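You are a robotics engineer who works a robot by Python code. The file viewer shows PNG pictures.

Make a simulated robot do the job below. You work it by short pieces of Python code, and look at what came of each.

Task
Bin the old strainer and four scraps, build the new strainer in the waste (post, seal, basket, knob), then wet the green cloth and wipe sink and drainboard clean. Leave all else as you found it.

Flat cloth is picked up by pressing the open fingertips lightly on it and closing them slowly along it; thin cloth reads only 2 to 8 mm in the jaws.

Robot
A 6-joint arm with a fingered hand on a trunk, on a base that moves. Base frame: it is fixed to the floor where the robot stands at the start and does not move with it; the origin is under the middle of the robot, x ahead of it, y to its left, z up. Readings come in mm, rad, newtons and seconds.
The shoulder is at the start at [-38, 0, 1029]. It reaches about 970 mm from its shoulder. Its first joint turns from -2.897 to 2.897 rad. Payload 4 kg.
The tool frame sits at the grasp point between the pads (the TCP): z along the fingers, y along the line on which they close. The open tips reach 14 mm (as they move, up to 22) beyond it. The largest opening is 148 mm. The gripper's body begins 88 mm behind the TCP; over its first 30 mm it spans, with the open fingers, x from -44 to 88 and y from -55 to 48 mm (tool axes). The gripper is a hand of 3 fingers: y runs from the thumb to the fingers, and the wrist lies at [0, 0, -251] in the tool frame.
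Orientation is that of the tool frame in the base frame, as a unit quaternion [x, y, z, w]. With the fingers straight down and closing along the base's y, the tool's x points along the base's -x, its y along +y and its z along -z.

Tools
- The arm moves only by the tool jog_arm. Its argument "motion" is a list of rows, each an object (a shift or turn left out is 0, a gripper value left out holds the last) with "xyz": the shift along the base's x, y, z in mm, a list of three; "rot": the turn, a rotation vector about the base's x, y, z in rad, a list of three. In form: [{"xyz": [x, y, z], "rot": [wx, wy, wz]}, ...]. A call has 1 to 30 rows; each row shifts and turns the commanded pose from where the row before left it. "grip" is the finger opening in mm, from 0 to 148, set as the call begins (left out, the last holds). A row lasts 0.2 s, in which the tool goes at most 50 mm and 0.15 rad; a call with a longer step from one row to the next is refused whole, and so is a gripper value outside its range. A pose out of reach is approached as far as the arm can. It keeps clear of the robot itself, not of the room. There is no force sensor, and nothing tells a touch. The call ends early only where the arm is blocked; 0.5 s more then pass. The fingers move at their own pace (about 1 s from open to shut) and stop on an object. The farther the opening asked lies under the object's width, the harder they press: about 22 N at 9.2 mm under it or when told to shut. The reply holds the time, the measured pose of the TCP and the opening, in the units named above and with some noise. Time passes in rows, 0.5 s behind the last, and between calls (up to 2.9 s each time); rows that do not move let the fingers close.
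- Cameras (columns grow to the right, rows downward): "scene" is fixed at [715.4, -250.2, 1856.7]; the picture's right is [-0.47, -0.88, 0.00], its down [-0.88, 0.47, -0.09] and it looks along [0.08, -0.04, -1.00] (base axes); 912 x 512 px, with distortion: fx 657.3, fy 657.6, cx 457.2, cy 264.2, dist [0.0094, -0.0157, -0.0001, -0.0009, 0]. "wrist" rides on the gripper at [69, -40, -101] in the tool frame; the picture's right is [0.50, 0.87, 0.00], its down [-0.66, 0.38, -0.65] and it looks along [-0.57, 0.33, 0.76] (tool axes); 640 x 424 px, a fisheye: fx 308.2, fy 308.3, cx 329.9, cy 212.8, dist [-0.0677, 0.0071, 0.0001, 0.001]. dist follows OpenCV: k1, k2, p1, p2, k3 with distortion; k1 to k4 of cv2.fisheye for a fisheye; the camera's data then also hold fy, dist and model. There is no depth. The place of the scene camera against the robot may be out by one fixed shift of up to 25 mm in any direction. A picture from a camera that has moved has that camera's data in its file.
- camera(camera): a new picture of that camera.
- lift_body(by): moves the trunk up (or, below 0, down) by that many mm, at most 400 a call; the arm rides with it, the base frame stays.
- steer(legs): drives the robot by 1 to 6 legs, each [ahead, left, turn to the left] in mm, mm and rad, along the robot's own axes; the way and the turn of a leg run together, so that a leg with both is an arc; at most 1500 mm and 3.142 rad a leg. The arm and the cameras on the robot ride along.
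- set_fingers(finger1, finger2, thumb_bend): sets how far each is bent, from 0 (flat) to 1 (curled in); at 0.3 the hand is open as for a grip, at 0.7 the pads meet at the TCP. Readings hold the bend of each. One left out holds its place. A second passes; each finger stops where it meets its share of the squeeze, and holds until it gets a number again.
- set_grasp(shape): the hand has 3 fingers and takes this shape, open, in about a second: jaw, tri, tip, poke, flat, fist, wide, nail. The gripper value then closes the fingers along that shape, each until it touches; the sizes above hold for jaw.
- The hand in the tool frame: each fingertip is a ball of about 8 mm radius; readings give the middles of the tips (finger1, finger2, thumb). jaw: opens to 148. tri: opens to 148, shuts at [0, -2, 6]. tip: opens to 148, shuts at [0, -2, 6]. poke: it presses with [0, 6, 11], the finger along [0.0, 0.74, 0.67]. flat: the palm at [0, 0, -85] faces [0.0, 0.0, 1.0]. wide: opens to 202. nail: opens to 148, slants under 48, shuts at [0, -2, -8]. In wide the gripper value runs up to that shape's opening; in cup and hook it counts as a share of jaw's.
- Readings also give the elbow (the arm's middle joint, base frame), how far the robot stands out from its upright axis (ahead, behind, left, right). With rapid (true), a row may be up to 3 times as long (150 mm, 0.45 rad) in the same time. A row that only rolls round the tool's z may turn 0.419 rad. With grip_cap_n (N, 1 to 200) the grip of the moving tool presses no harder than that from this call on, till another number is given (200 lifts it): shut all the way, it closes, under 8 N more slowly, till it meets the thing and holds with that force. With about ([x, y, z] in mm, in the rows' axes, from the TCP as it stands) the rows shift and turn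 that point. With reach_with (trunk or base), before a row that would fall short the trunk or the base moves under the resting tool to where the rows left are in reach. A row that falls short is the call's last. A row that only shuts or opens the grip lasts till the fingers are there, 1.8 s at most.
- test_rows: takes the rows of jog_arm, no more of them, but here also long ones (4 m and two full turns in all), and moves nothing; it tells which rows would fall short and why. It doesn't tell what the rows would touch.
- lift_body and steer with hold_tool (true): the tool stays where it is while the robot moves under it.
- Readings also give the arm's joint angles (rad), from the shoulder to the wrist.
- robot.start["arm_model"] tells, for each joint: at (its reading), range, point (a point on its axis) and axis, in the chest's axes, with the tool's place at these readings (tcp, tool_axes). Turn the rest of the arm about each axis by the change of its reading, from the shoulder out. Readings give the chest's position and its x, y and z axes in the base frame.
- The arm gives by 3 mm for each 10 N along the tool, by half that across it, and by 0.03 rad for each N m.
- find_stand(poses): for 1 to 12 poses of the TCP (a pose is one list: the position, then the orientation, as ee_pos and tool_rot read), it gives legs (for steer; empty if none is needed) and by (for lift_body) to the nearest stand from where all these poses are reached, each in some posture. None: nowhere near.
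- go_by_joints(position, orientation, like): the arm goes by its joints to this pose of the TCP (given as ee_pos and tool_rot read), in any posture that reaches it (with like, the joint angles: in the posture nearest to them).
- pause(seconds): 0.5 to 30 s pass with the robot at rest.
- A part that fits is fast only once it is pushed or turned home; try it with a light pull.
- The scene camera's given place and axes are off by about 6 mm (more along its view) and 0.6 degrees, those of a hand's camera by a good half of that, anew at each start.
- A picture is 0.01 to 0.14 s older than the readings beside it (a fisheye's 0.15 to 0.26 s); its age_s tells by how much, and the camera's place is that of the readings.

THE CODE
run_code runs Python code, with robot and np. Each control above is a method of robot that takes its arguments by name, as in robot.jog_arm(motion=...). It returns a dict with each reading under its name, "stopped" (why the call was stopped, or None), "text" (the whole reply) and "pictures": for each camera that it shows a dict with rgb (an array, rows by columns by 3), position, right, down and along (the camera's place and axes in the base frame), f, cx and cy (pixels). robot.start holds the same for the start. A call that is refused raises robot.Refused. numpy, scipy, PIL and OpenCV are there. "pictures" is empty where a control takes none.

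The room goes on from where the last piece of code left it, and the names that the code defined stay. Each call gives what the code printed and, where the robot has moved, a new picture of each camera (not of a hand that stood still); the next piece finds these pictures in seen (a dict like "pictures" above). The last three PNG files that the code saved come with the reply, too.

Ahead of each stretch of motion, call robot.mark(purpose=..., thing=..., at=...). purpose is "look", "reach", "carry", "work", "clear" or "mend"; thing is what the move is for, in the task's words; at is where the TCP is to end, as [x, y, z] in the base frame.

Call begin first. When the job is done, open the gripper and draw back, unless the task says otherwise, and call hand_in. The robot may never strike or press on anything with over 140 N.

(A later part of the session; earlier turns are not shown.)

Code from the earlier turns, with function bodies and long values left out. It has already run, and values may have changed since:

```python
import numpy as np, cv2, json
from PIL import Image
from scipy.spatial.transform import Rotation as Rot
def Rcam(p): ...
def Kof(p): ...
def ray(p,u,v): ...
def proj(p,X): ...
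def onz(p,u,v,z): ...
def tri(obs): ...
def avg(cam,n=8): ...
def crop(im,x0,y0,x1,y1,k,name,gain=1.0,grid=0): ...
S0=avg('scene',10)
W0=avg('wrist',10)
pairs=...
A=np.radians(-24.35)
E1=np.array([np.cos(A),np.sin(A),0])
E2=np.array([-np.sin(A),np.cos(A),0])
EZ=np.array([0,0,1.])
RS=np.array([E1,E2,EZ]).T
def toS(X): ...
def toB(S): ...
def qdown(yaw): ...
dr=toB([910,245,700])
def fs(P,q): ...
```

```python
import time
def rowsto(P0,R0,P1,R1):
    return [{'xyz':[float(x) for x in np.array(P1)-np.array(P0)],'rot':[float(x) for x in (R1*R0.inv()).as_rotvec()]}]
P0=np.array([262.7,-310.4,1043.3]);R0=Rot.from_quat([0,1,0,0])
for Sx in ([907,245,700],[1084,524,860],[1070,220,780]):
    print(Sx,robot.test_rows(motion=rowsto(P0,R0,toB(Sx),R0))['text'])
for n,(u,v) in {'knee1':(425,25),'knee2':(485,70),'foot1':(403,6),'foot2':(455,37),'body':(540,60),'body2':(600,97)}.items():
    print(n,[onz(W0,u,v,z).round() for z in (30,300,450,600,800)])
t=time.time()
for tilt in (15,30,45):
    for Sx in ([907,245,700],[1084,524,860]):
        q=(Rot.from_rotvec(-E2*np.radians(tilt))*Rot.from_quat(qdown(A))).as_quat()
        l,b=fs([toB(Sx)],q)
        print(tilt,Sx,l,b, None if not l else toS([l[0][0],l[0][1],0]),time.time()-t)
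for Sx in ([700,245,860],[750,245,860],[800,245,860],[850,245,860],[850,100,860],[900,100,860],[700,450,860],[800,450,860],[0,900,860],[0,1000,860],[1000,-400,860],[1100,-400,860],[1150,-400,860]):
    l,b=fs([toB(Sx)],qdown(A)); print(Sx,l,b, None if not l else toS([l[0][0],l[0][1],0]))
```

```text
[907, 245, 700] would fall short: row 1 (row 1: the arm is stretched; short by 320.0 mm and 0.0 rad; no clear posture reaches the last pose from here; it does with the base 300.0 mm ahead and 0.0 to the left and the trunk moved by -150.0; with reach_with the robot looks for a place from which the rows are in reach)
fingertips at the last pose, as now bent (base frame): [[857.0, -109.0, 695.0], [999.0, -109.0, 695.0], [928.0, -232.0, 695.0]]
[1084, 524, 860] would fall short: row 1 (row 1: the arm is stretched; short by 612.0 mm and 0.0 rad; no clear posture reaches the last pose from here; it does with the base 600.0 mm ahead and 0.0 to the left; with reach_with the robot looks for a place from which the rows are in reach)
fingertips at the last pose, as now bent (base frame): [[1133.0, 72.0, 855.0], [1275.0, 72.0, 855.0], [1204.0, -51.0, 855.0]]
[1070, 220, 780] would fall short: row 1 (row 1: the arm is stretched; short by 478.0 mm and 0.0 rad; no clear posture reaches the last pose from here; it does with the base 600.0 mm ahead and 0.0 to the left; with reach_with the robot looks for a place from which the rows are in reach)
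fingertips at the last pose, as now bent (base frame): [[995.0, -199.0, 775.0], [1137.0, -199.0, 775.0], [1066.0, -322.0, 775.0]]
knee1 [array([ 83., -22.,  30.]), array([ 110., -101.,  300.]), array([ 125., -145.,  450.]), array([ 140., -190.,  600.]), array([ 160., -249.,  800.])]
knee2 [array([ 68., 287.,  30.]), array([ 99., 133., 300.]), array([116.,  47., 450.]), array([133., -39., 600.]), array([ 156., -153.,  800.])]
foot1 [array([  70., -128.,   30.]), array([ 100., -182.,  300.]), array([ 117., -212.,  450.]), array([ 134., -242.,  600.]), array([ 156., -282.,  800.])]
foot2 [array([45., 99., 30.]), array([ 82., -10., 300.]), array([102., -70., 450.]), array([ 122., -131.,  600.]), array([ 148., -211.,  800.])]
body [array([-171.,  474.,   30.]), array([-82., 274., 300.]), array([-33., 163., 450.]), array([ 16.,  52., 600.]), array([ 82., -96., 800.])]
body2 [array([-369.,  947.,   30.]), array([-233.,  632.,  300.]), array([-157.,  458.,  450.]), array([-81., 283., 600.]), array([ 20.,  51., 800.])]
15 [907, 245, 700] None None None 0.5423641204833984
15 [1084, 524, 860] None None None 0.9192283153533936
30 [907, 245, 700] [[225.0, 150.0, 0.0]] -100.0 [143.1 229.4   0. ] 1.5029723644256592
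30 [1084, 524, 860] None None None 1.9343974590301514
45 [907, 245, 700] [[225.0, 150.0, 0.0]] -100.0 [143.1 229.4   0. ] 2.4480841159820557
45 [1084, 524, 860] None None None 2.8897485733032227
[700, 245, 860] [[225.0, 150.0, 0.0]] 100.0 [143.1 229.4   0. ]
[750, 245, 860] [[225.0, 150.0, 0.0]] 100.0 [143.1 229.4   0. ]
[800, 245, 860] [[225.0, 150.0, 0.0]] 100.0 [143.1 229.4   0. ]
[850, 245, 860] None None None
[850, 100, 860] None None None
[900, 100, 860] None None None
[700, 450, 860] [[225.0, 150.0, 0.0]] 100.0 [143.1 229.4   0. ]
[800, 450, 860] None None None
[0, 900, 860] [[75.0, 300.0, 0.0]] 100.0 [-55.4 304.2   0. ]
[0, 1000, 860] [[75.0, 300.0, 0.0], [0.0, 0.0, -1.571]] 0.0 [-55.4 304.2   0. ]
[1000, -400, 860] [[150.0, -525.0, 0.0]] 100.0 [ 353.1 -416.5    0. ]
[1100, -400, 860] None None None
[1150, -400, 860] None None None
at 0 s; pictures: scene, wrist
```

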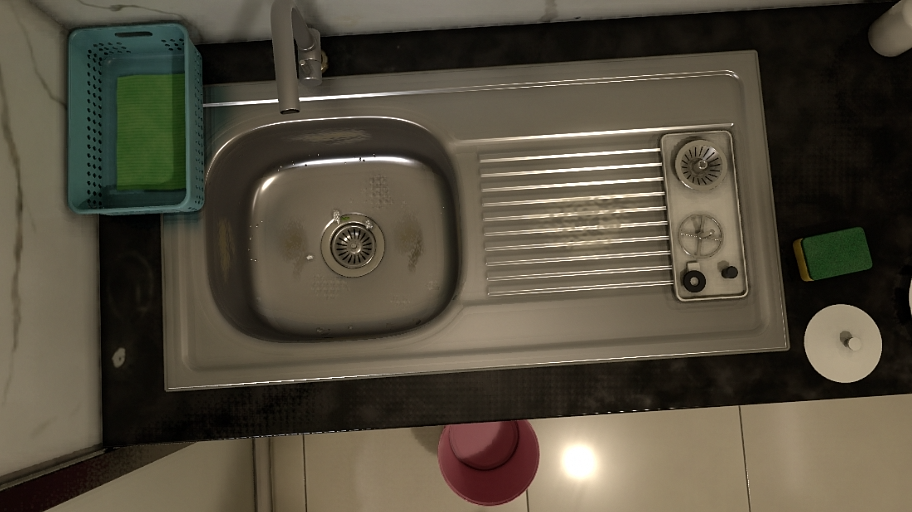

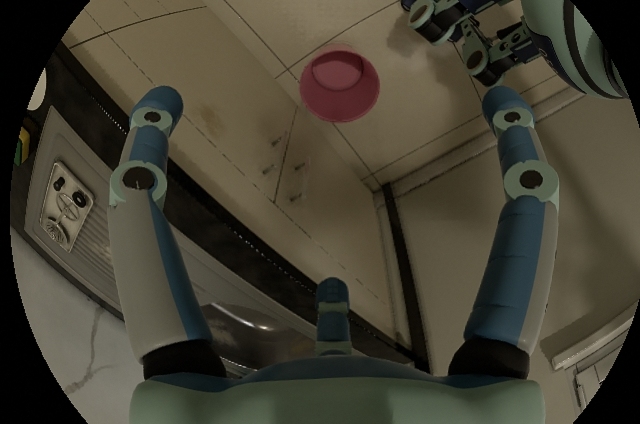

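```python
LAST={}
def upd(r):
    LAST.clear(); LAST.update(r); return r
upd(robot.start)
def tcp(): return np.array(LAST['ee_pos'],float)
def rot(): return Rot.from_quat(LAST['tool_rot'])
def base():
    x,y,h=LAST['robot x, y, heading']; return np.array([x,y,0.]),h
def status(r=None):
    r=r or LAST
    b,h=base(); Rm=RS.T@rot().as_matrix()
    print('t',r['clock'],'stop',r.get('stopped'),'tcpS',toS(tcp()),'psi %.1f'%np.degrees(np.arctan2(-Rm[0,1],Rm[1,1])),'zaxis',np.round(Rm[:,2]*1000),'open',r['opening'],'baseS',toS(b)[:2],'h %.1f'%np.degrees(h-A),'q',r['joint angles'])
def leg(frm,h0,to,h1):
    D=np.array(to)[:2]-np.array(frm)[:2]; th=h1-h0
    c,s=np.cos(-(h0+th/2)),np.sin(-(h0+th/2)); v=np.array([c*D[0]-s*D[1],s*D[0]+c*D[1]])/np.sinc(th/2/np.pi)
    return [float(v[0]),float(v[1]),float(th)]
def walk(pts,**kw):
    b,h=base(); legs=[]
    for (d,l,hd) in pts:
        t=toB([d,l,0]); legs.append(leg(b,h,t,A+np.radians(hd))); b,h=t,A+np.radians(hd)
    r=upd(robot.steer(legs=legs,**kw)); sync(); status(); return r
CMD={}
def sync(): CMD['p']=tcp(); CMD['R']=rot()
sync()
def mark(purpose,thing,S): robot.mark(purpose=purpose,thing=thing,at=[float(x) for x in toB(S)])
mark('reach','old strainer',[907,245,850])
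r=walk([(170,330,0)])
print(r['text'])
```

```text
t 7.2 stop stopped in leg 1: the robot was blocked (the scanner: something stands in the base's way); the commanded pose is now the measured one tcpS [ 421.5   -4.7 1045.1] psi 3.3 zaxis [   -2.    -0. -1000.] open 147.7 baseS [141.9 288.7] h 3.3 q [0.897, 0.038, 0.0, 1.799, 0.157, 1.19, -2.519]
clock: 7.2
ee_pos: [382.1, -178.1, 1045.1]
tool_rot: [0.183, 0.983, 0.0, -0.001]
opening: 147.7
shape: jaw
bend: [0.3, 0.3, 0.3]
fingertips: [[70.7, 40.4, 6.1], [-71.3, 40.6, 6.2], [0.2, -81.7, 6.7]]
joint angles: [0.897, 0.038, 0.0, 1.799, 0.157, 1.19, -2.519]
elbow: [291.1, 145.3, 1389.2]
trunk travel left (down, up): [-179.0, 138.0]
robot x, y, heading: [248.3, 204.5, -0.368]
stands out: [346.0, 312.0, 350.0, 401.0]
chest position: [184.9, 229.4, 1034.0]
chest axes: [[0.9169, -0.3529, -0.1862], [0.3592, 0.9333, 0.0], [0.1738, -0.0669, 0.9825]]
stopped in leg 1: the robot was blocked (the scanner: something stands in the base's way); the commanded pose is now the measured one
at 7 s; pictures: scene, wrist
```

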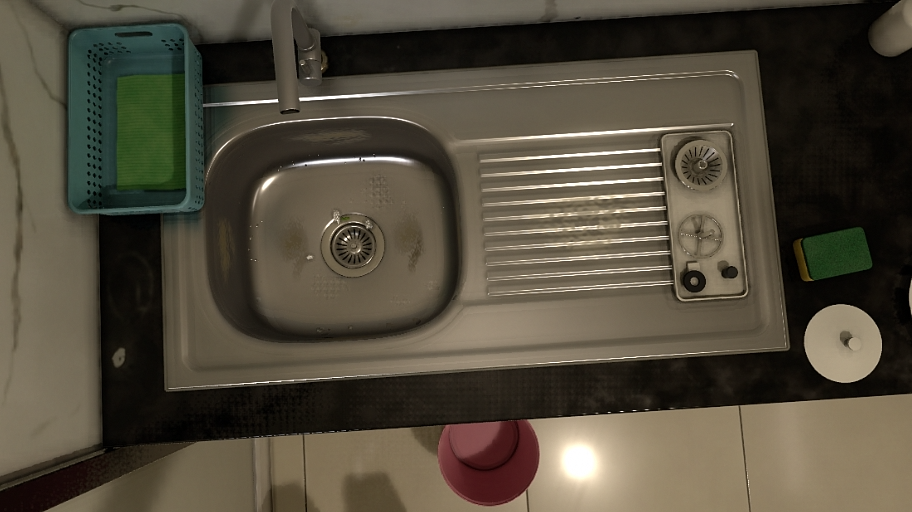

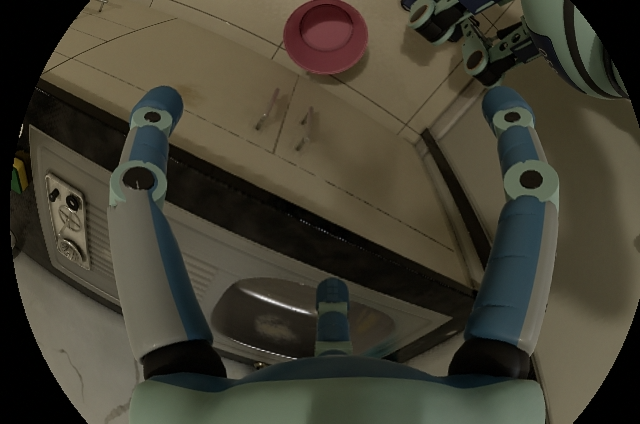

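```python
W1=avg('wrist',6)
crop(W1['rgb'],230,0,480,180,5,'a.png',1.4,20)
crop(W1['rgb'],0,120,140,290,7,'b.png',1.4,10)
b,h=base()
Rb=Rot.from_euler('z',h)
t=time.time()
grid={}
for i in range(-2,5):
    line=''
    for j in range(2,-12,-1):
        c=b+Rb.apply([75*i,75*j,0]); sh=c+Rb.apply([-38,0,0])
        P=[sh+Rb.apply([690*np.cos(a),690*np.sin(a),780]) for a in np.radians([45,135,-45,-135])]
        l,by=fs(P,qdown(h))
        grid[i,j]=(toS(c),l,by)
        ok = l is not None
        line+=('%4d,%4d%s '%(toS(c)[0],toS(c)[1],'+' if ok and (len(l)<2 and (not l or (abs(l[0][0]-75*i)<1 and abs(l[0][1]-75*j)<1 and l[0][2]==0))) else ('?' if ok else '-')))
    print(line, round(time.time()-t))
    if time.time()-t>100: break
print({k:v[1:] for k,v in grid.items() if v[1] and (len(v[1])>1 or v[2]!=0)})
```

```text
-16, 429-  -12, 355-   -7, 280-   -3, 205-    0, 130-    4,  55-    9, -19-   13, -94-   17,-169-   22,-244-   26,-318-   30,-393-   34,-468-   39,-543-  4
  58, 434-   62, 359-   67, 284-   71, 209-   75, 134-   79,  59-   84, -15-   88, -89-   92,-164-   96,-239-  101,-314-  105,-389-  109,-464-  114,-539-  8
 133, 438-  137, 363-  141, 288-  146, 213-  150, 138-  154,  64-  158, -10-  163, -85-  167,-160-  171,-235-  176,-310-  180,-385-  184,-460-  188,-534-  13
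 208, 442-  212, 367-  216, 292-  221, 218-  225, 143-  229,  68-  233,  -6-  238, -81-  242,-156-  246,-231-  250,-306-  255,-380-  259,-455-  263,-530-  17
 283, 446-  287, 372-  291, 297-  295, 222-  300, 147-  304,  72-  308,  -2-  313, -77-  317,-152-  321,-226-  325,-301-  330,-376-  334,-451-  338,-526-  21
 357, 451-  362, 376-  366, 301-  370, 226-  375, 151-  379,  76-  383,   1-  387, -72-  392,-147-  396,-222-  400,-297-  404,-372-  409,-447-  413,-522-  25
 432, 455-  437, 380-  441, 305-  445, 230-  449, 156-  454,  81-  458,   6-  462, -68-  467,-143-  471,-218-  475,-293-  479,-368-  484,-443-  488,-517-  29
{}
at 7 s; pictures: scene, wrist, a.png, b.png
```

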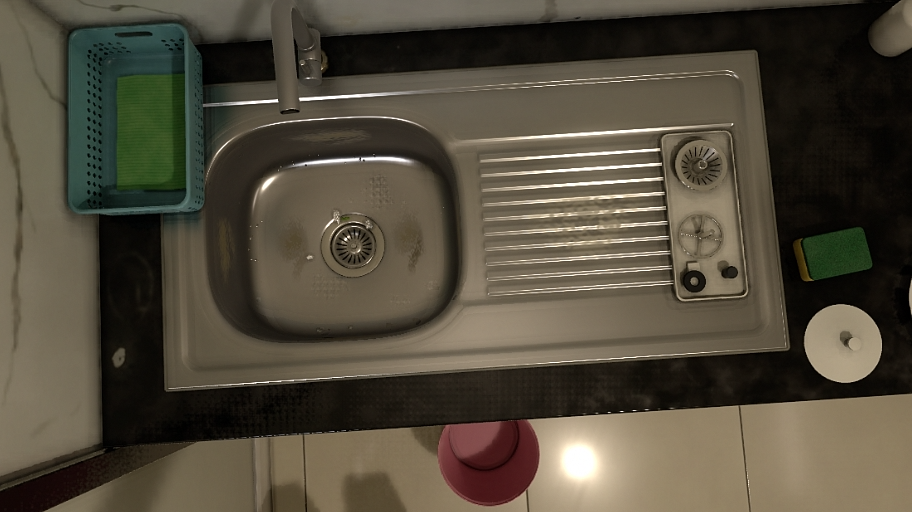

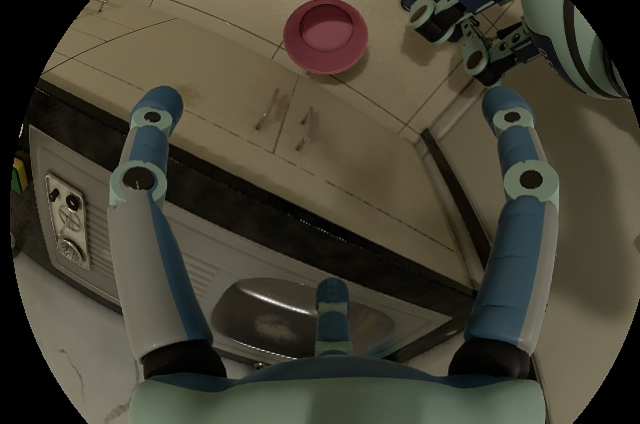

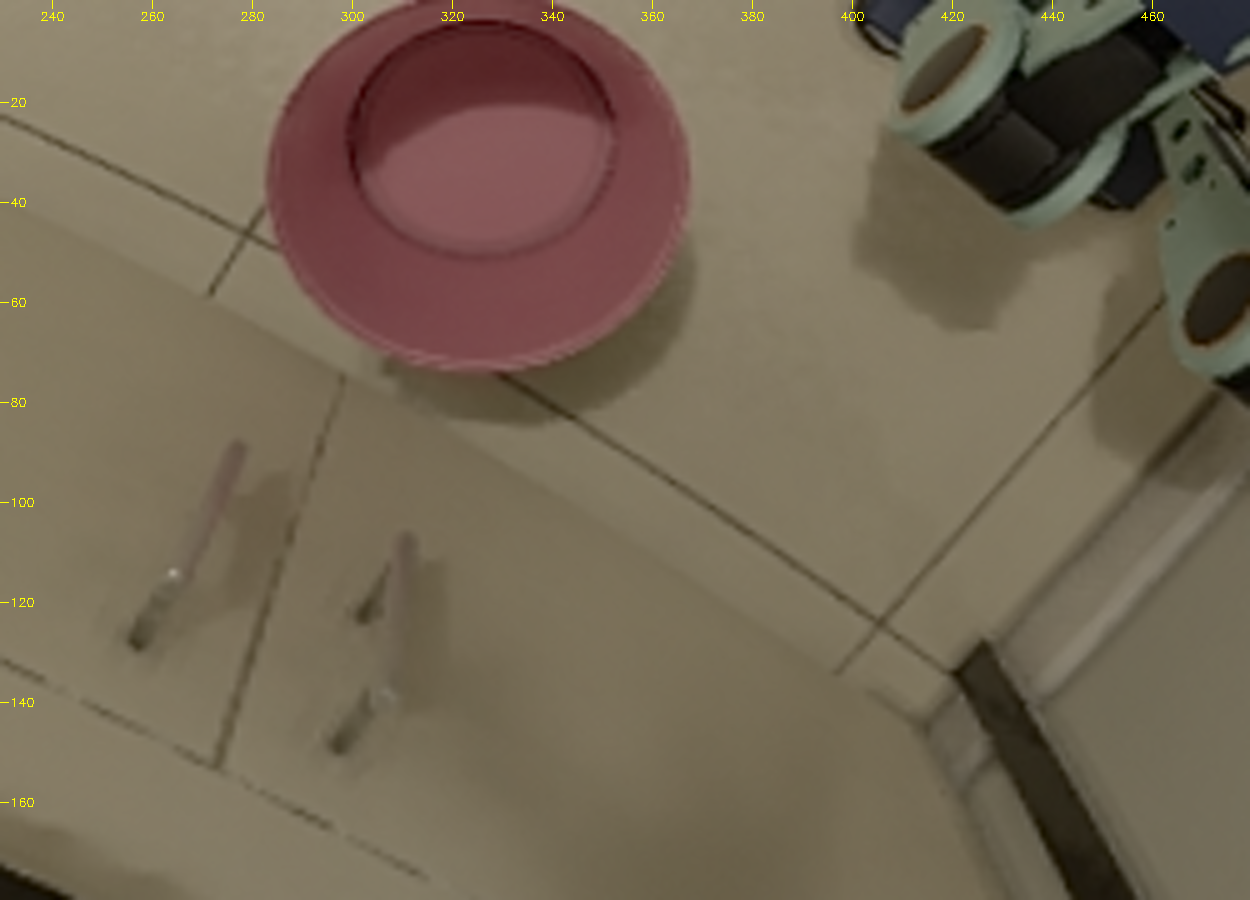

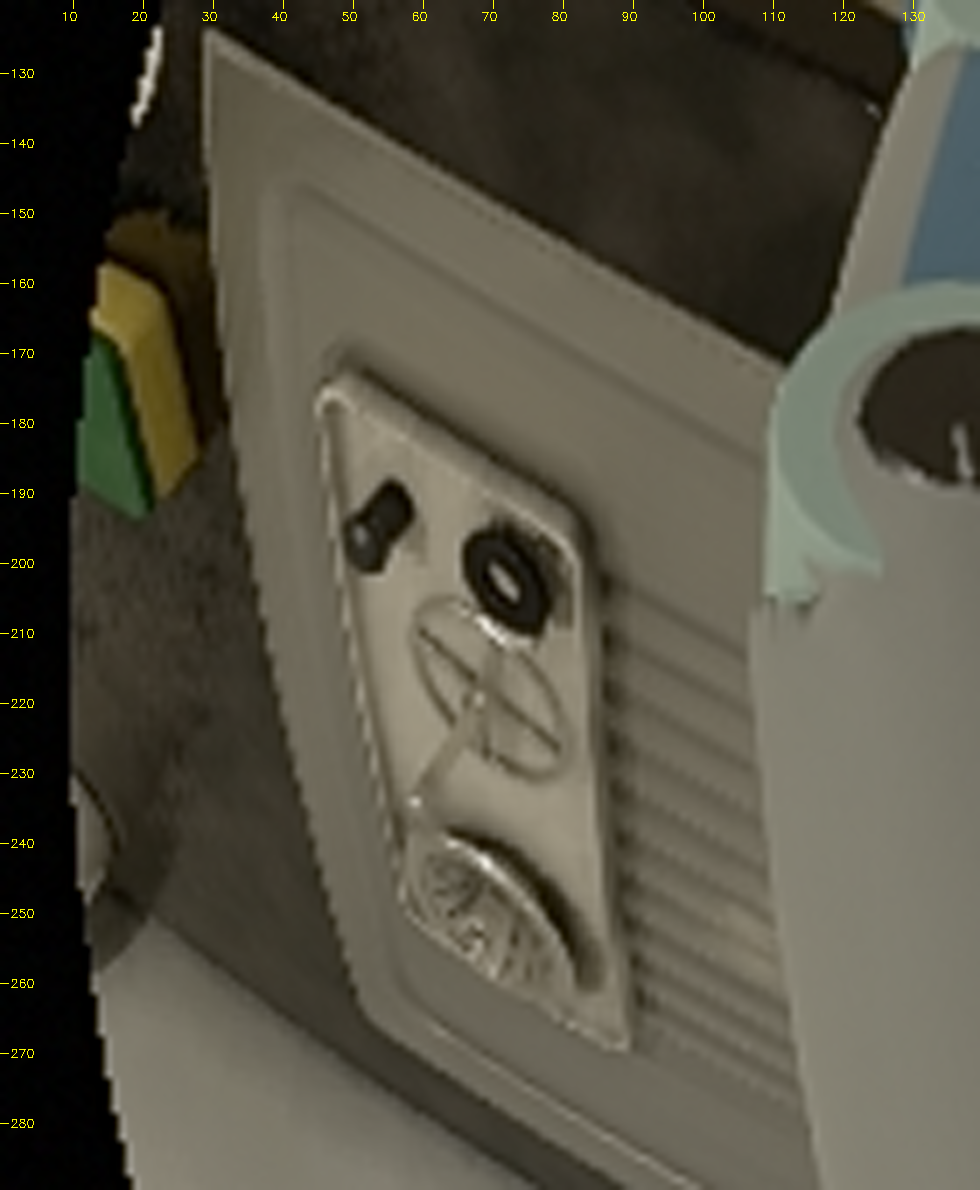

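```python
from scipy.optimize import least_squares
t=time.time(); found={}
for l_ in (700,500,300,100,-100,-300,-500,-700):
    for d_ in (600,700,780,820,860,900,940,980,1020,1060,1100):
        l,by=fs([toB([d_,l_,780])],qdown(h))
        if l is None: print('none from',d_,l_); break
        c=b.copy();hh=h
        for lg in l:
            c=c+Rot.from_euler('z',hh).apply([lg[0],lg[1],0]); hh+=lg[2]
        found.setdefault((round(toS(c)[0]),round(toS(c)[1]),round(np.degrees(hh-A)),by),[]).append((d_,l_))
for k,v in sorted(found.items()): print(k,v, 'bin dist %.0f'%np.hypot(k[0]-442,k[1]-12))
print(time.time()-t)
def redpts(p,box):
    im=p['rgb'].astype(np.float32); m=((im[...,0]>1.38*im[...,1])&(im[...,0]>60)).astype(np.uint8)
    mm=np.zeros_like(m); x0,y0,x1,y1=box; mm[y0:y1,x0:x1]=m[y0:y1,x0:x1]
    c=max(cv2.findContours(mm,cv2.RETR_EXTERNAL,cv2.CHAIN_APPROX_NONE)[0],key=len)[:,0,:].astype(float)
    return c
cs=redpts(S0,(420,400,560,512)); cs=cs[cs[:,1]>430]
c0=redpts(W0,(290,40,390,130)); c0=c0[c0[:,1]>62]
c1=redpts(W1,(270,0,380,80)); c1=c1[c1[:,1]>2]
def circ(P):
    A_=np.c_[2*P[:,0],2*P[:,1],np.ones(len(P))]; s=np.linalg.lstsq(A_,(P[:,:2]**2).sum(1),rcond=None)[0]
    r=np.sqrt(s[2]+s[0]**2+s[1]**2); return s[:2],r,np.std(np.hypot(*(P[:,:2]-s[:2]).T))
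for z in (200,230,260,290):
    print(z,[circ(toS([onz(p,*q,z) for q in c])) for p,c in ((S0,cs),(W0,c0),(W1,c1))])
```

```text
none from 780 700
none from 820 500
none from 860 300
none from 860 100
none from 980 -100
none from 1020 -300
none from 1060 -500
none from 1060 -700
(80, 60, 3, 0.0) [(600, -100)] bin dist 365
(88, -90, 3, 0.0) [(600, -300)] bin dist 368
(142, 289, -87, 0.0) [(700, 700)] bin dist 408
(142, 289, -57, 0.0) [(780, 500)] bin dist 408
(142, 289, 3, 0.0) [(600, 700), (600, 500), (600, 300), (600, 100), (700, 100)] bin dist 408
(142, 289, 3, 100.0) [(700, 500), (700, 300), (780, 300)] bin dist 408
(142, 289, 63, 0.0) [(780, 100)] bin dist 408
(142, 289, 93, 0.0) [(820, 300)] bin dist 408
(176, -310, 3, 0.0) [(700, -300), (600, -500)] bin dist 418
(180, -385, 3, 0.0) [(700, -500), (600, -700)] bin dist 476
(255, -381, 3, 0.0) [(700, -100), (780, -300), (780, -500), (700, -700)] bin dist 435
(330, -377, -57, 0.0) [(820, 100), (940, -100)] bin dist 405
(330, -377, 3, 0.0) [(780, -100), (820, -100), (860, -100), (820, -300), (860, -300), (820, -500), (860, -500), (780, -700)] bin dist 405
(330, -377, 3, 100.0) [(900, -100), (900, -300), (940, -300), (980, -300)] bin dist 405
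(334, -452, 3, 0.0) [(820, -700)] bin dist 476
(334, -452, 3, 100.0) [(900, -500), (940, -500), (980, -500)] bin dist 476
(334, -452, 93, 0.0) [(1020, -500)] bin dist 476
(339, -526, 3, 0.0) [(860, -700)] bin dist 548
(343, -601, 93, 0.0) [(1020, -700)] bin dist 621
(347, -676, 3, 100.0) [(900, -700), (940, -700), (980, -700)] bin dist 695
29.311997175216675
200 [(array([415.6,  13.3]), np.float64(95.21431394962539), np.float64(36.92532669346724)), (array([467.6,  13.4]), np.float64(126.43926833159561), np.float64(1.037866675086905)), (array([465.5,   3.8]), np.float64(126.83121569280453), np.float64(1.3209410050178316))]
230 [(array([421.7,  14.3]), np.float64(93.4901457728371), np.float64(36.256672259469596)), (array([462.9,   5.4]), np.float64(122.42362356137774), np.float64(1.0049045744595397)), (array([462. ,   2.1]), np.float64(122.79757160207585), np.float64(1.2789307960169545))]
260 [(array([427.8,  15.3]), np.float64(91.76597759604714), np.float64(35.5880178254719)), (array([458.3,  -2.6]), np.float64(118.40797879115851), np.float64(0.9719424738321778)), (array([458.6,   0.5]), np.float64(118.76392751134784), np.float64(1.2369205870160642))]
290 [(array([434. ,  16.3]), np.float64(90.04180941925473), np.float64(34.91936339147418)), (array([453.7, -10.6]), np.float64(114.3923340209427), np.float64(0.9389803732048086)), (array([455.1,  -1.2]), np.float64(114.73028342061957), np.float64(1.1949103780151864))]
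at 7 s; pictures: scene, wrist
```

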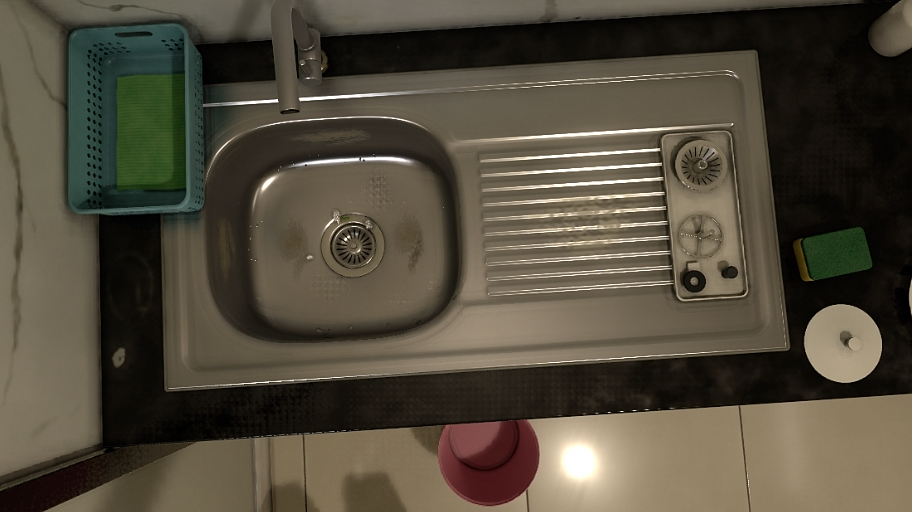

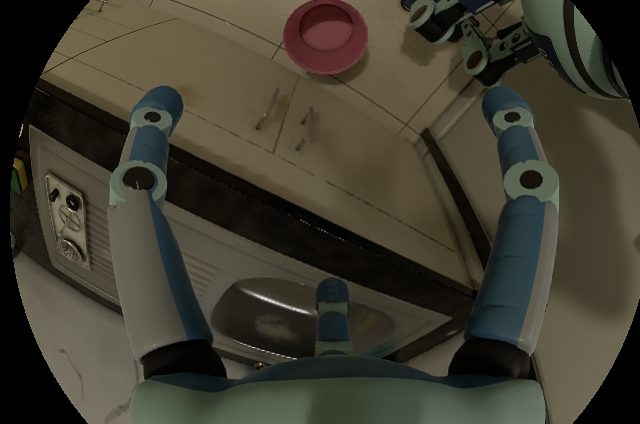

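```python
import re
P0=tcp();R0=rot()
b,h=base();Rb=Rot.from_euler('z',h)
for z in (500,700,850,1000):
    for x in (600,640,660,680,700,720,740,760,800):
        T=b+Rb.apply([x,-60,z])
        tx=robot.test_rows(motion=rowsto(P0,R0,T,R0))['text'].split('\n')[0]
        print(z,x,re.sub(r'would fall short: row 1 \(row 1: |with reach_with.*','',tx)[:230])
```

```text
500 600 every row is in reach
500 640 the arm is stretched; short by 15.0 mm and 0.0 rad; the last pose is in reach with the trunk moved by -150.0 mm; 
500 660 the arm is stretched; short by 39.0 mm and 0.0 rad; the last pose is in reach with the trunk moved by -100.0 mm; 
500 680 the arm is stretched; short by 62.0 mm and 0.0 rad; the last pose is in reach with the trunk moved by -150.0 mm; 
500 700 the arm is stretched; short by 86.0 mm and 0.0 rad; no clear posture reaches the last pose from here; it does with the base 100.0 mm ahead and 0.0 to the left and the trunk moved by -150.0; 
500 720 the arm is stretched; short by 112.0 mm and 0.0 rad; no clear posture reaches the last pose from here; it does with the base 100.0 mm ahead and 0.0 to the left and the trunk moved by -150.0; 
500 740 the arm is stretched; short by 135.0 mm and 0.0 rad; no clear posture reaches the last pose from here; it does with the base 100.0 mm ahead and 0.0 to the left and the trunk moved by -150.0; 
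500 760 the arm is stretched; short by 160.0 mm and 0.0 rad; no clear posture reaches the last pose from here; it does with the base 200.0 mm ahead and 0.0 to the left; 
500 800 the arm is stretched; short by 208.0 mm and 0.0 rad; no clear posture reaches the last pose from here; it does with the base 200.0 mm ahead and 0.0 to the left and the trunk moved by -150.0; 
700 600 every row is in reach
700 640 every row is in reach
700 660 every row is in reach
700 680 every row is in reach
700 700 the arm is stretched; short by 28.0 mm and 0.0 rad; the last pose is in reach with the trunk moved by -150.0 mm; 
700 720 the arm is stretched; short by 56.0 mm and 0.0 rad; no clear posture reaches the last pose from here; it does with the base 100.0 mm ahead and 0.0 to the left; it does with the tool turned by [-0.192, -0.489, 0.0] rad about the ba
700 740 the arm is stretched; short by 82.0 mm and 0.0 rad; no clear posture reaches the last pose from here; it does with the base 100.0 mm ahead and 0.0 to the left and the trunk moved by -150.0; it does with the tool turned by [-0.192,
700 760 the arm is stretched; short by 107.0 mm and 0.0 rad; no clear posture reaches the last pose from here; it does with the base 200.0 mm ahead and 0.0 to the left; 
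700 800 the arm is stretched; short by 158.0 mm and 0.0 rad; no clear posture reaches the last pose from here; it does with the base 200.0 mm ahead and 0.0 to the left; 
850 600 every row is in reach
850 640 every row is in reach
850 660 every row is in reach
850 680 every row is in reach
850 700 the arm is stretched; short by 28.0 mm and 0.0 rad; no clear posture reaches the last pose from here; it does with the base 100.0 mm ahead and 0.0 to the left; it does with the tool turned by [0.209, -0.471, 0.0] rad about the bas
850 720 the arm is stretched; short by 55.0 mm and 0.0 rad; no clear posture reaches the last pose from here; it does with the base 100.0 mm ahead and 0.0 to the left; it does with the tool turned by [-0.192, -0.489, 0.0] rad about the ba
850 740 the arm is stretched; short by 80.0 mm and 0.0 rad; no clear posture reaches the last pose from here; it does with the base 200.0 mm ahead and 0.0 to the left; it does with the tool turned by [-0.192, -0.489, 0.0] rad about the ba
850 760 the arm is stretched; short by 107.0 mm and 0.0 rad; no clear posture reaches the last pose from here; it does with the base 200.0 mm ahead and 0.0 to the left; 
850 800 the arm is stretched; short by 157.0 mm and 0.0 rad; no clear posture reaches the last pose from here; it does with the base 200.0 mm ahead and 0.0 to the left; 
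1000 600 every row is in reach
1000 640 every row is in reach
1000 660 the arm is stretched; short by 15.0 mm and 0.0 rad; the last pose is in reach with the trunk moved by 50.0 mm; 
1000 680 the arm is stretched; short by 41.0 mm and 0.0 rad; the last pose is in reach with the trunk moved by 100.0 mm; 
1000 700 the arm is stretched; short by 66.0 mm and 0.0 rad; no clear posture reaches the last pose from here; it does with the base 200.0 mm ahead and 0.0 to the left; it does with the tool turned by [-0.192, -0.489, 0.0] rad about the ba
1000 720 the arm is stretched; short by 91.0 mm and 0.0 rad; no clear posture reaches the last pose from here; it does with the base 200.0 mm ahead and 0.0 to the left; it does with the tool turned by [-0.192, -0.489, 0.0] rad about the ba
1000 740 the arm is stretched; short by 115.0 mm and 0.0 rad; no clear posture reaches the last pose from here; it does with the base 200.0 mm ahead and 0.0 to the left; 
1000 760 the arm is stretched; short by 139.0 mm and 0.0 rad; no clear posture reaches the last pose from here; it does with the base 200.0 mm ahead and 0.0 to the left; 
1000 800 the arm is stretched; short by 186.0 mm and 0.0 rad; no clear posture reaches the last pose from here; it does with the base 300.0 mm ahead and 0.0 to the left;
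at 7 s; pictures: scene, wrist
```

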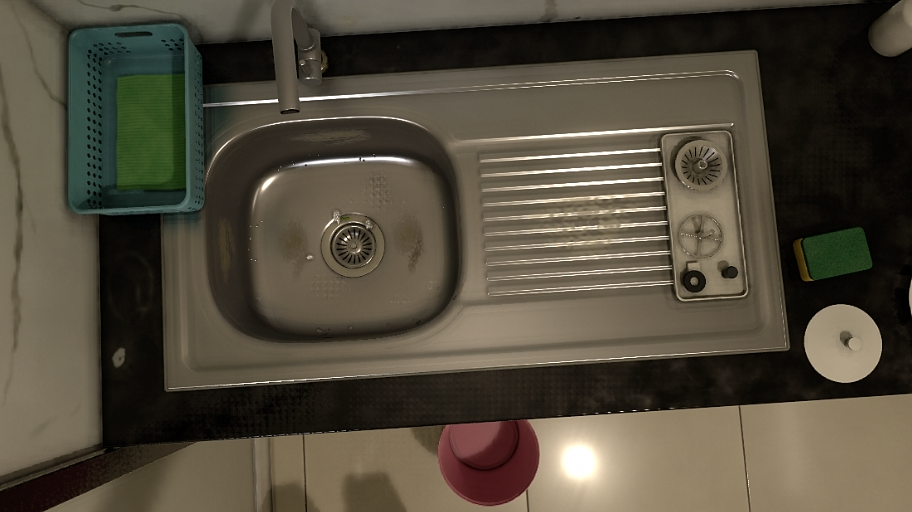

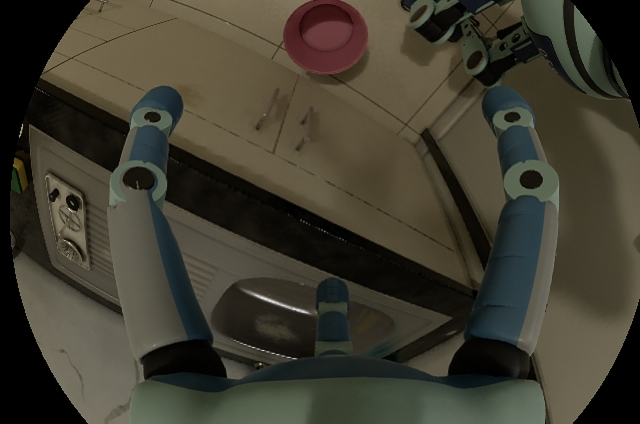

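```python
for n,(u,v,z) in {'bb1':(432,125,0),'bb2':(472,79,0),'strip1':(420.5,133.5,0),'strip2':(426,127.5,0),'corner':(414,146,0),'tile':(405.5,124,0),'tile2':(279,46.5,0)}.items():
    print(n,toS(onz(W1,u,v,z)))
for n,(a,b_) in {'doortop':((273,202),(273,153)),'doorbot':((296.5,106),(298,74)),'hL':((291,199),(297,149)),'hR':((263,172),(256.5,128)),'FR':((51.2,104.5),(29.3,123.5)),'BR':((23.7,229),(52,266)),'seal':((78.7,199),(72,202.5)),'tile':((375.5,173.5),(405.5,124))}.items():
    X,e=tri([(W0,*a),(W1,*b_)]);print(n,toS(X),e)
def overlay(p,polys,name,k=2,box=None,gain=1.3):
    im=np.clip(255*(np.maximum(p['rgb'],0)/255.)**(1/gain),0,255).astype(np.uint8)
    x0,y0,x1,y1=box or (0,0,im.shape[1],im.shape[0])
    im=cv2.resize(im[y0:y1,x0:x1],None,fx=k,fy=k,interpolation=cv2.INTER_CUBIC)
    cols=[(255,0,0),(0,255,0),(0,200,255),(255,255,0),(255,0,255),(255,128,0)]
    for i,P in enumerate(polys):
        uv=(proj(p,toB(np.atleast_2d(P)))-[x0,y0]+.5)*k-.5
        for q in uv:
            if np.all(np.abs(q)<5000): cv2.circle(im,(int(round(q[0])),int(round(q[1]))),1 if len(uv)>3 else 3,cols[i%6],-1)
    Image.fromarray(im).save(name)
def ring(c,r,n=48):
    a=np.linspace(0,2*np.pi,n,endpoint=False); return np.array(c,float)+np.c_[r*np.cos(a),r*np.sin(a),0*a]
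overlay(W1,[ring([142,289,0],265),ring([460,1,248],120),ring([-70,-150,0],120),ring([460,-560,0],120)],'a.png')
overlay(W0,[ring([0,0,0],265),ring([460,1,248],120),ring([-70,-150,0],120),ring([460,-560,0],120)],'b.png')
```

```text
bb1 [539.9 581.6   0. ]
bb2 [264.8 578.9   0. ]
strip1 [601.9 567.6   0. ]
strip2 [565.4 568.1   0. ]
corner [665.4 584.8   0. ]
tile [607.5 485.8   0. ]
tile2 [ 610.  -108.7    0. ]
doortop [650.1  15.2 647.7] [0.4361846715339512, 0.4361846715339729]
doorbot [638.5   4.3 126.3] [2.259033132825577, 2.2590331328255915]
hL [645.3  59.7 595.9] [0.30401419397938984, 0.30401419397938695]
hR [645.6 -34.3 597.8] [0.2841211423109004, 0.2841211423110005]
FR [ 694.6 -442.9  834.3] [0.6114746640301036, 0.6114746640299877]
BR [1176.  -446.6  831.6] [0.5190568566811303, 0.5190568566809075]
seal [ 806.3 -305.3  843.7] [0.4922742768607864, 0.49227427686059255]
tile [593.7 471.   32.1] [6.616427069520284, 6.616427069520156]
at 7 s; pictures: a.png, b.png
```

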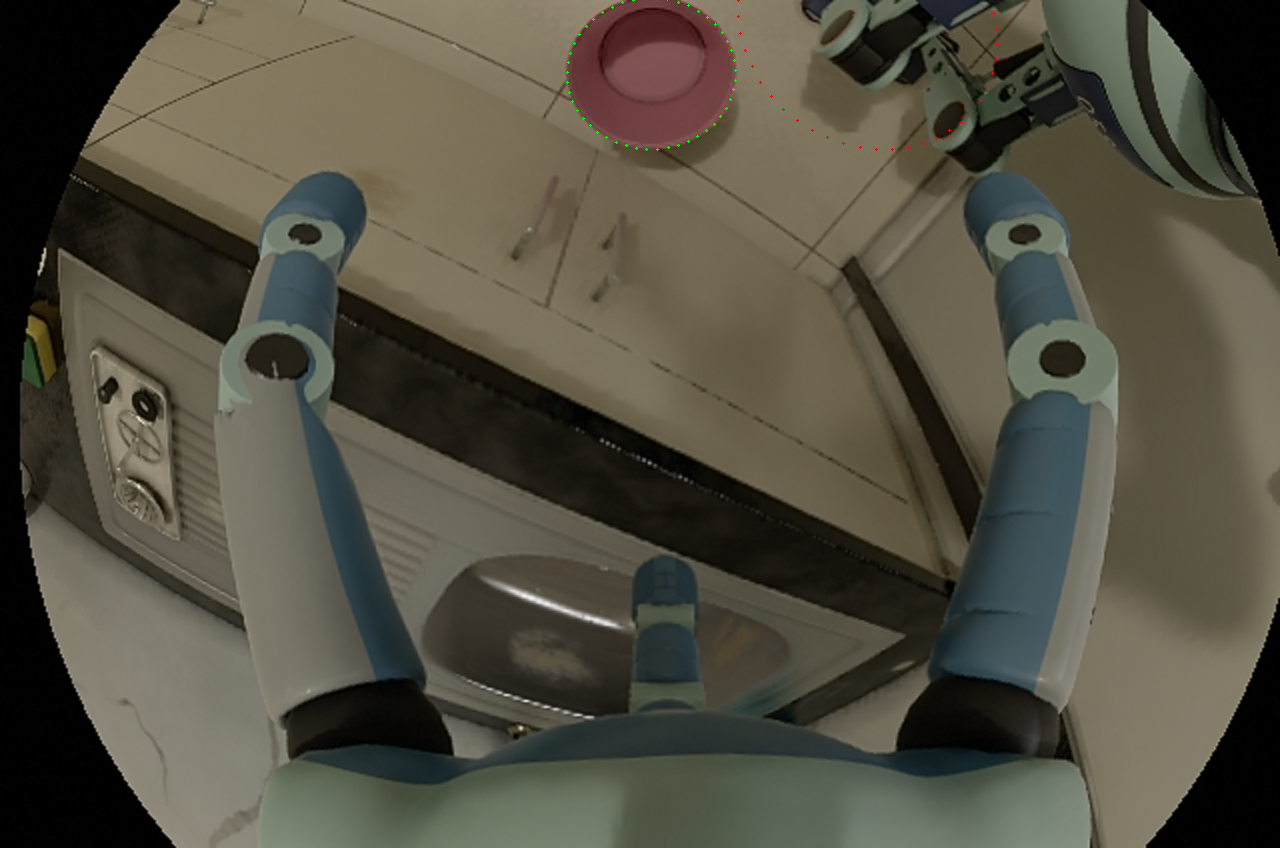

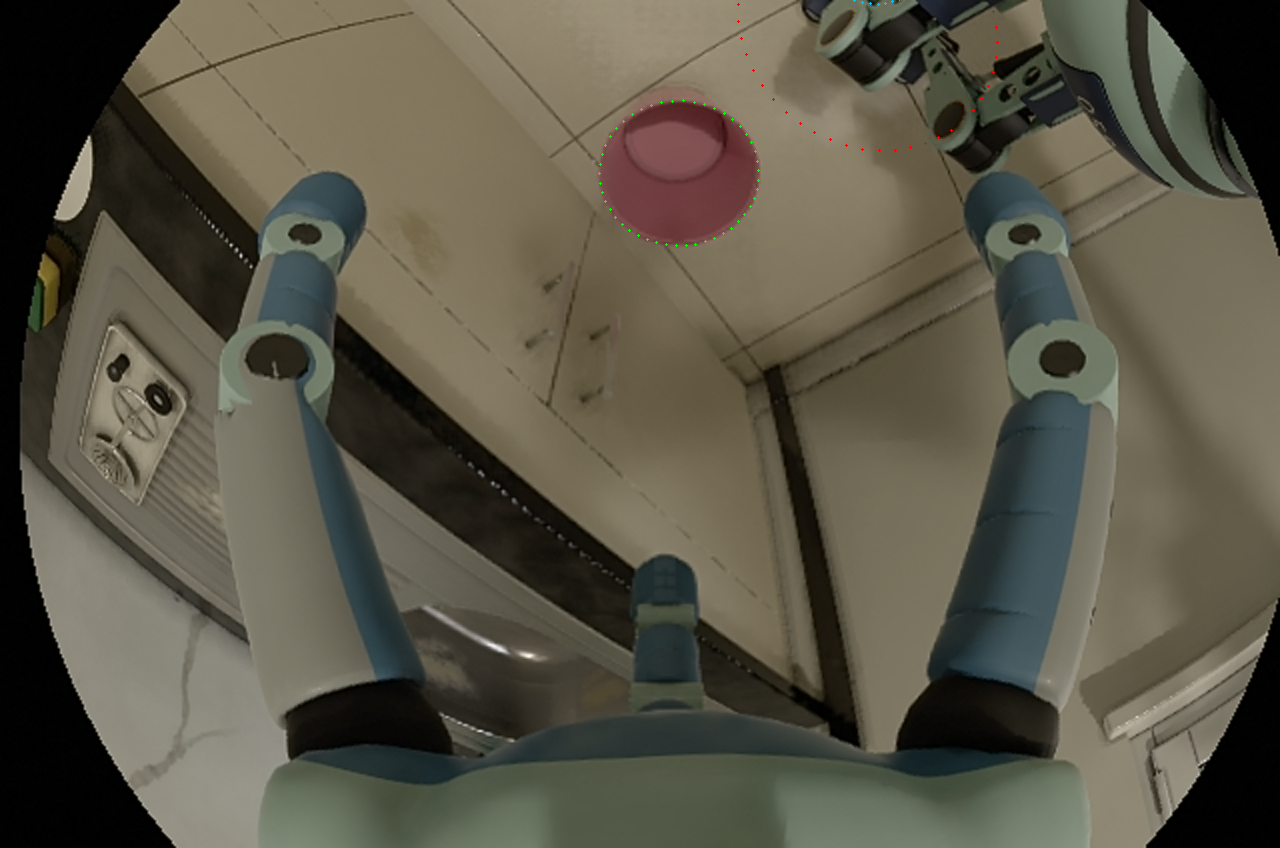

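```python
from scipy.spatial.transform import Slerp
RSr=Rot.from_matrix(RS)
def ori(psi,tilt=0.,tdir=0.):
    "tool down, yaw psi (deg, sink frame); fingers lean by tilt deg toward direction tdir (deg, sink frame)"
    R=Rot.from_euler('z',np.radians(psi))*Rot.from_quat([0,1,0,0])
    td=np.radians(tdir); ax=np.array([np.sin(td),-np.cos(td),0])
    return RSr*Rot.from_rotvec(ax*np.radians(tilt))*R
def plan(wps,v=45.,w=0.14,blend=60.,vend=None,start=None):
    "wps: list of (S position, Rot or None[, v]); returns list of poses, one per row"
    p0,R0=start or (CMD['p'],CMD['R'])
    P=[np.array(p0,float)];Rs=[R0];V=[]
    for wp in wps:
        P.append(toB(wp[0]));Rs.append(wp[1] if len(wp)>1 and wp[1] is not None else Rs[-1]);V.append(wp[2] if len(wp)>2 else v)
    n=len(P)-1
    L=[np.linalg.norm(P[i+1]-P[i]) for i in range(n)]
    def at(s):
        i=min(int(s),n-1);f=s-i
        return P[i]+(P[i+1]-P[i])*f
    ss=np.linspace(0,n,n*200+1); X=np.array([at(s) for s in ss])
    for i in range(1,n):
        if L[i-1]<1e-6 or L[i]<1e-6: continue
        r=min(blend,L[i-1]*.5,L[i]*.5); a=i-r/L[i-1]; c=i+r/L[i]
        m=(ss>a)&(ss<c)
        t=np.where(ss[m]<i,.5*(ss[m]-a)/(i-a),.5+.5*(ss[m]-i)/(c-i))[:,None]
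        X[m]=(1-t)**2*at(a)+2*t*(1-t)*P[i]+t*t*at(c)
    sl=Slerp(np.arange(n+1),Rot.concatenate(Rs)); RR=sl(ss)
    dp=np.linalg.norm(np.diff(X,axis=0),axis=1); da=(RR[1:]*RR[:-1].inv()).magnitude()
    vv=np.array(V)[np.minimum(ss[:-1].astype(int),n-1)]
    T=np.r_[0,np.cumsum(np.maximum(np.maximum(dp/vv,da/w),1e-9))]
    tot=T[-1]; N=max(1,int(np.ceil(tot+(1.0 if tot>2.5 else 0)-1e-6)))
    st=np.ones(N)
    if tot>2.5: st[0]=.55; st[-1]=.45
    tt=np.cumsum(st)/st.sum()*tot
    sq=np.clip(np.interp(tt,T,ss),0,n)
    return [(np.array([np.interp(s,ss,X[:,k]) for k in range(3)]),sl(s)) for s in sq]
def torows(poses,p0,R0):
    rows=[]
    for p,R in poses:
        rows.append({'xyz':[float(x) for x in p-p0],'rot':[float(x) for x in (R*R0.inv()).as_rotvec()]});p0,R0=p,R
    return rows
def run(poses,grip=None,show=True,**kw):
    nch=int(np.ceil(len(poses)/30)); 
    for ch in np.array_split(np.arange(len(poses)),nch):
        ps=[poses[i] for i in ch]
        a=dict(motion=torows(ps,CMD['p'],CMD['R']),**kw)
        if grip is not None: a['grip']=float(grip)
        r=upd(robot.jog_arm(**a))
        if r['stopped'] or 'short' in r['text']:
            print('!!',r['text'].split('\n')[-3:]); sync(); break
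        CMD['p'],CMD['R']=ps[-1]
    if show: status(); print('   err',toS(tcp()-CMD['p']),'rows',len(poses))
    return r
def go(wps,grip=None,v=45.,w=0.14,blend=60.,show=True,**kw): return run(plan(wps,v,w,blend),grip,show,**kw)
def test(wps,v=45.,w=.14,blend=60.):
    ps=plan(wps,v,w,blend); k=int(np.ceil(len(ps)/30)); ps=ps[k-1::k]+([ps[-1]] if len(ps)%k else [])
    print(len(ps)*k,robot.test_rows(motion=torows(ps[:30],CMD['p'],CMD['R']))['text'].split('\n')[0])
def grip(g,n=1,**kw):
    r=upd(robot.jog_arm(motion=[{'xyz':[0,0,0]}]*n,grip=float(g),**kw)); print('open',r['opening'],r['fingertips'],r['bend'],r['stopped']); return r
for T in ([-700,-500,780],[-800,-300,780],[-500,-800,780]):
    l,by=fs([toB(T)],qdown(0)); c=b.copy();hh=h
    for lg in l or []:
        c=c+Rot.from_euler('z',hh).apply([lg[0],lg[1],0]); hh+=lg[2]
    print(T,l,toS(c))
mark('reach','bin (it blocks the stand at the sink)',[389,-86,340])
r=upd(robot.lift_body(by=-130)); sync(); print(r['text'])
test([([389,-86,340],ori(-39)),([389,-86,215],None)])
```

```text
[-700, -500, 780] [[-375.0, -450.0, 0.0]] [-206.9 -181.9    0. ]
[-800, -300, 780] [[-450.0, -225.0, 0.0]] [-294.6   38.4    0. ]
[-500, -800, 780] [[-300.0, -600.0, 0.0]] [-123.4 -327.4    0. ]
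clock: 9.3
ee_pos: [382.5, -178.6, 915.6]
tool_rot: [0.183, 0.983, 0.0, -0.001]
opening: 147.7
shape: jaw
bend: [0.3, 0.3, 0.3]
fingertips: [[70.7, 40.4, 6.1], [-71.3, 40.6, 6.2], [0.2, -81.7, 6.7]]
joint angles: [0.97, -0.021, 0.0, 1.826, 0.211, 1.208, -2.604]
elbow: [317.1, 154.2, 1256.4]
trunk travel left (down, up): [-49.0, 268.0]
robot x, y, heading: [248.2, 204.5, -0.368]
stands out: [346.0, 314.0, 350.0, 401.0]
chest position: [200.9, 223.4, 900.4]
chest axes: [[0.9068, -0.349, -0.2365], [0.3592, 0.9333, 0.0001], [0.2207, -0.085, 0.9716]]
17 every row is in reach
at 9 s; pictures: scene, wrist
```

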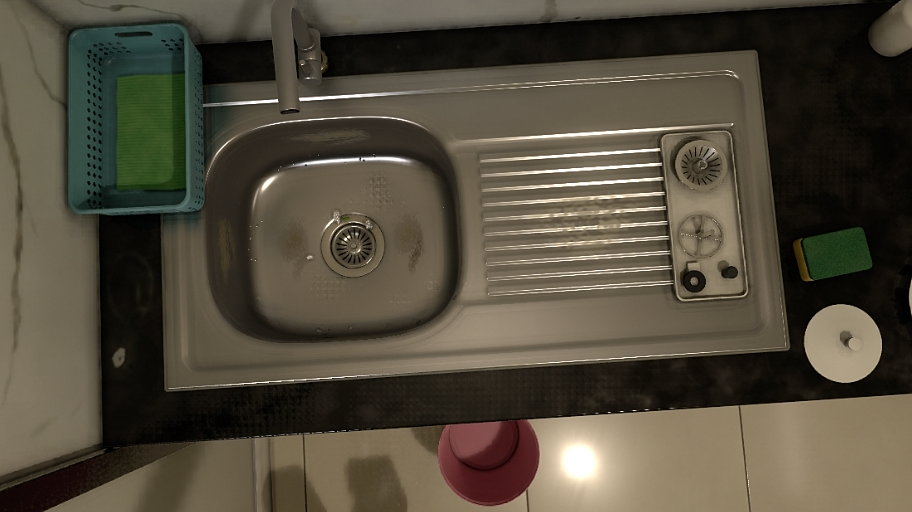

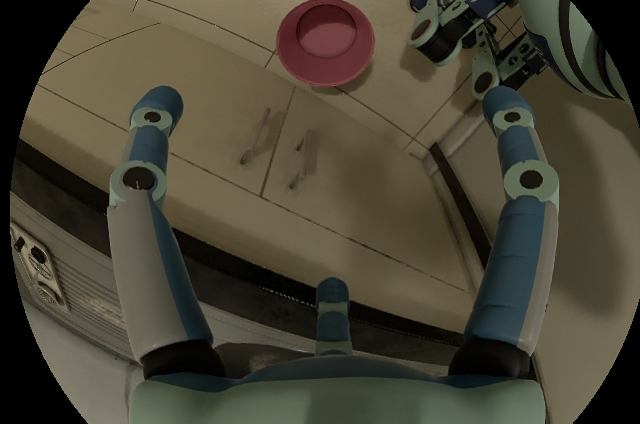

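```python
r=go([([389,-86,330],ori(-39))],grip=80,v=48)
print(r['fingertips'])
W2=avg('wrist',4)
overlay(W2,[ring([460,1,248],120,120)],'a.png')
```

```text
t 12.7 stop None tcpS [387.5 -85.3 328.5] psi -39.0 zaxis [    0.     0. -1000.] open 79.7 baseS [141.9 288.7] h 3.3 q [0.892, 1.267, 0.0, 1.604, 1.019, 0.22, -2.719]
   err [-1.5  0.7 -1.5] rows 14
[[41.2, 23.5, 6.6], [-41.0, 24.2, 5.8], [-0.7, -47.9, 5.4]]
at 13 s; pictures: scene, wrist, a.png
```

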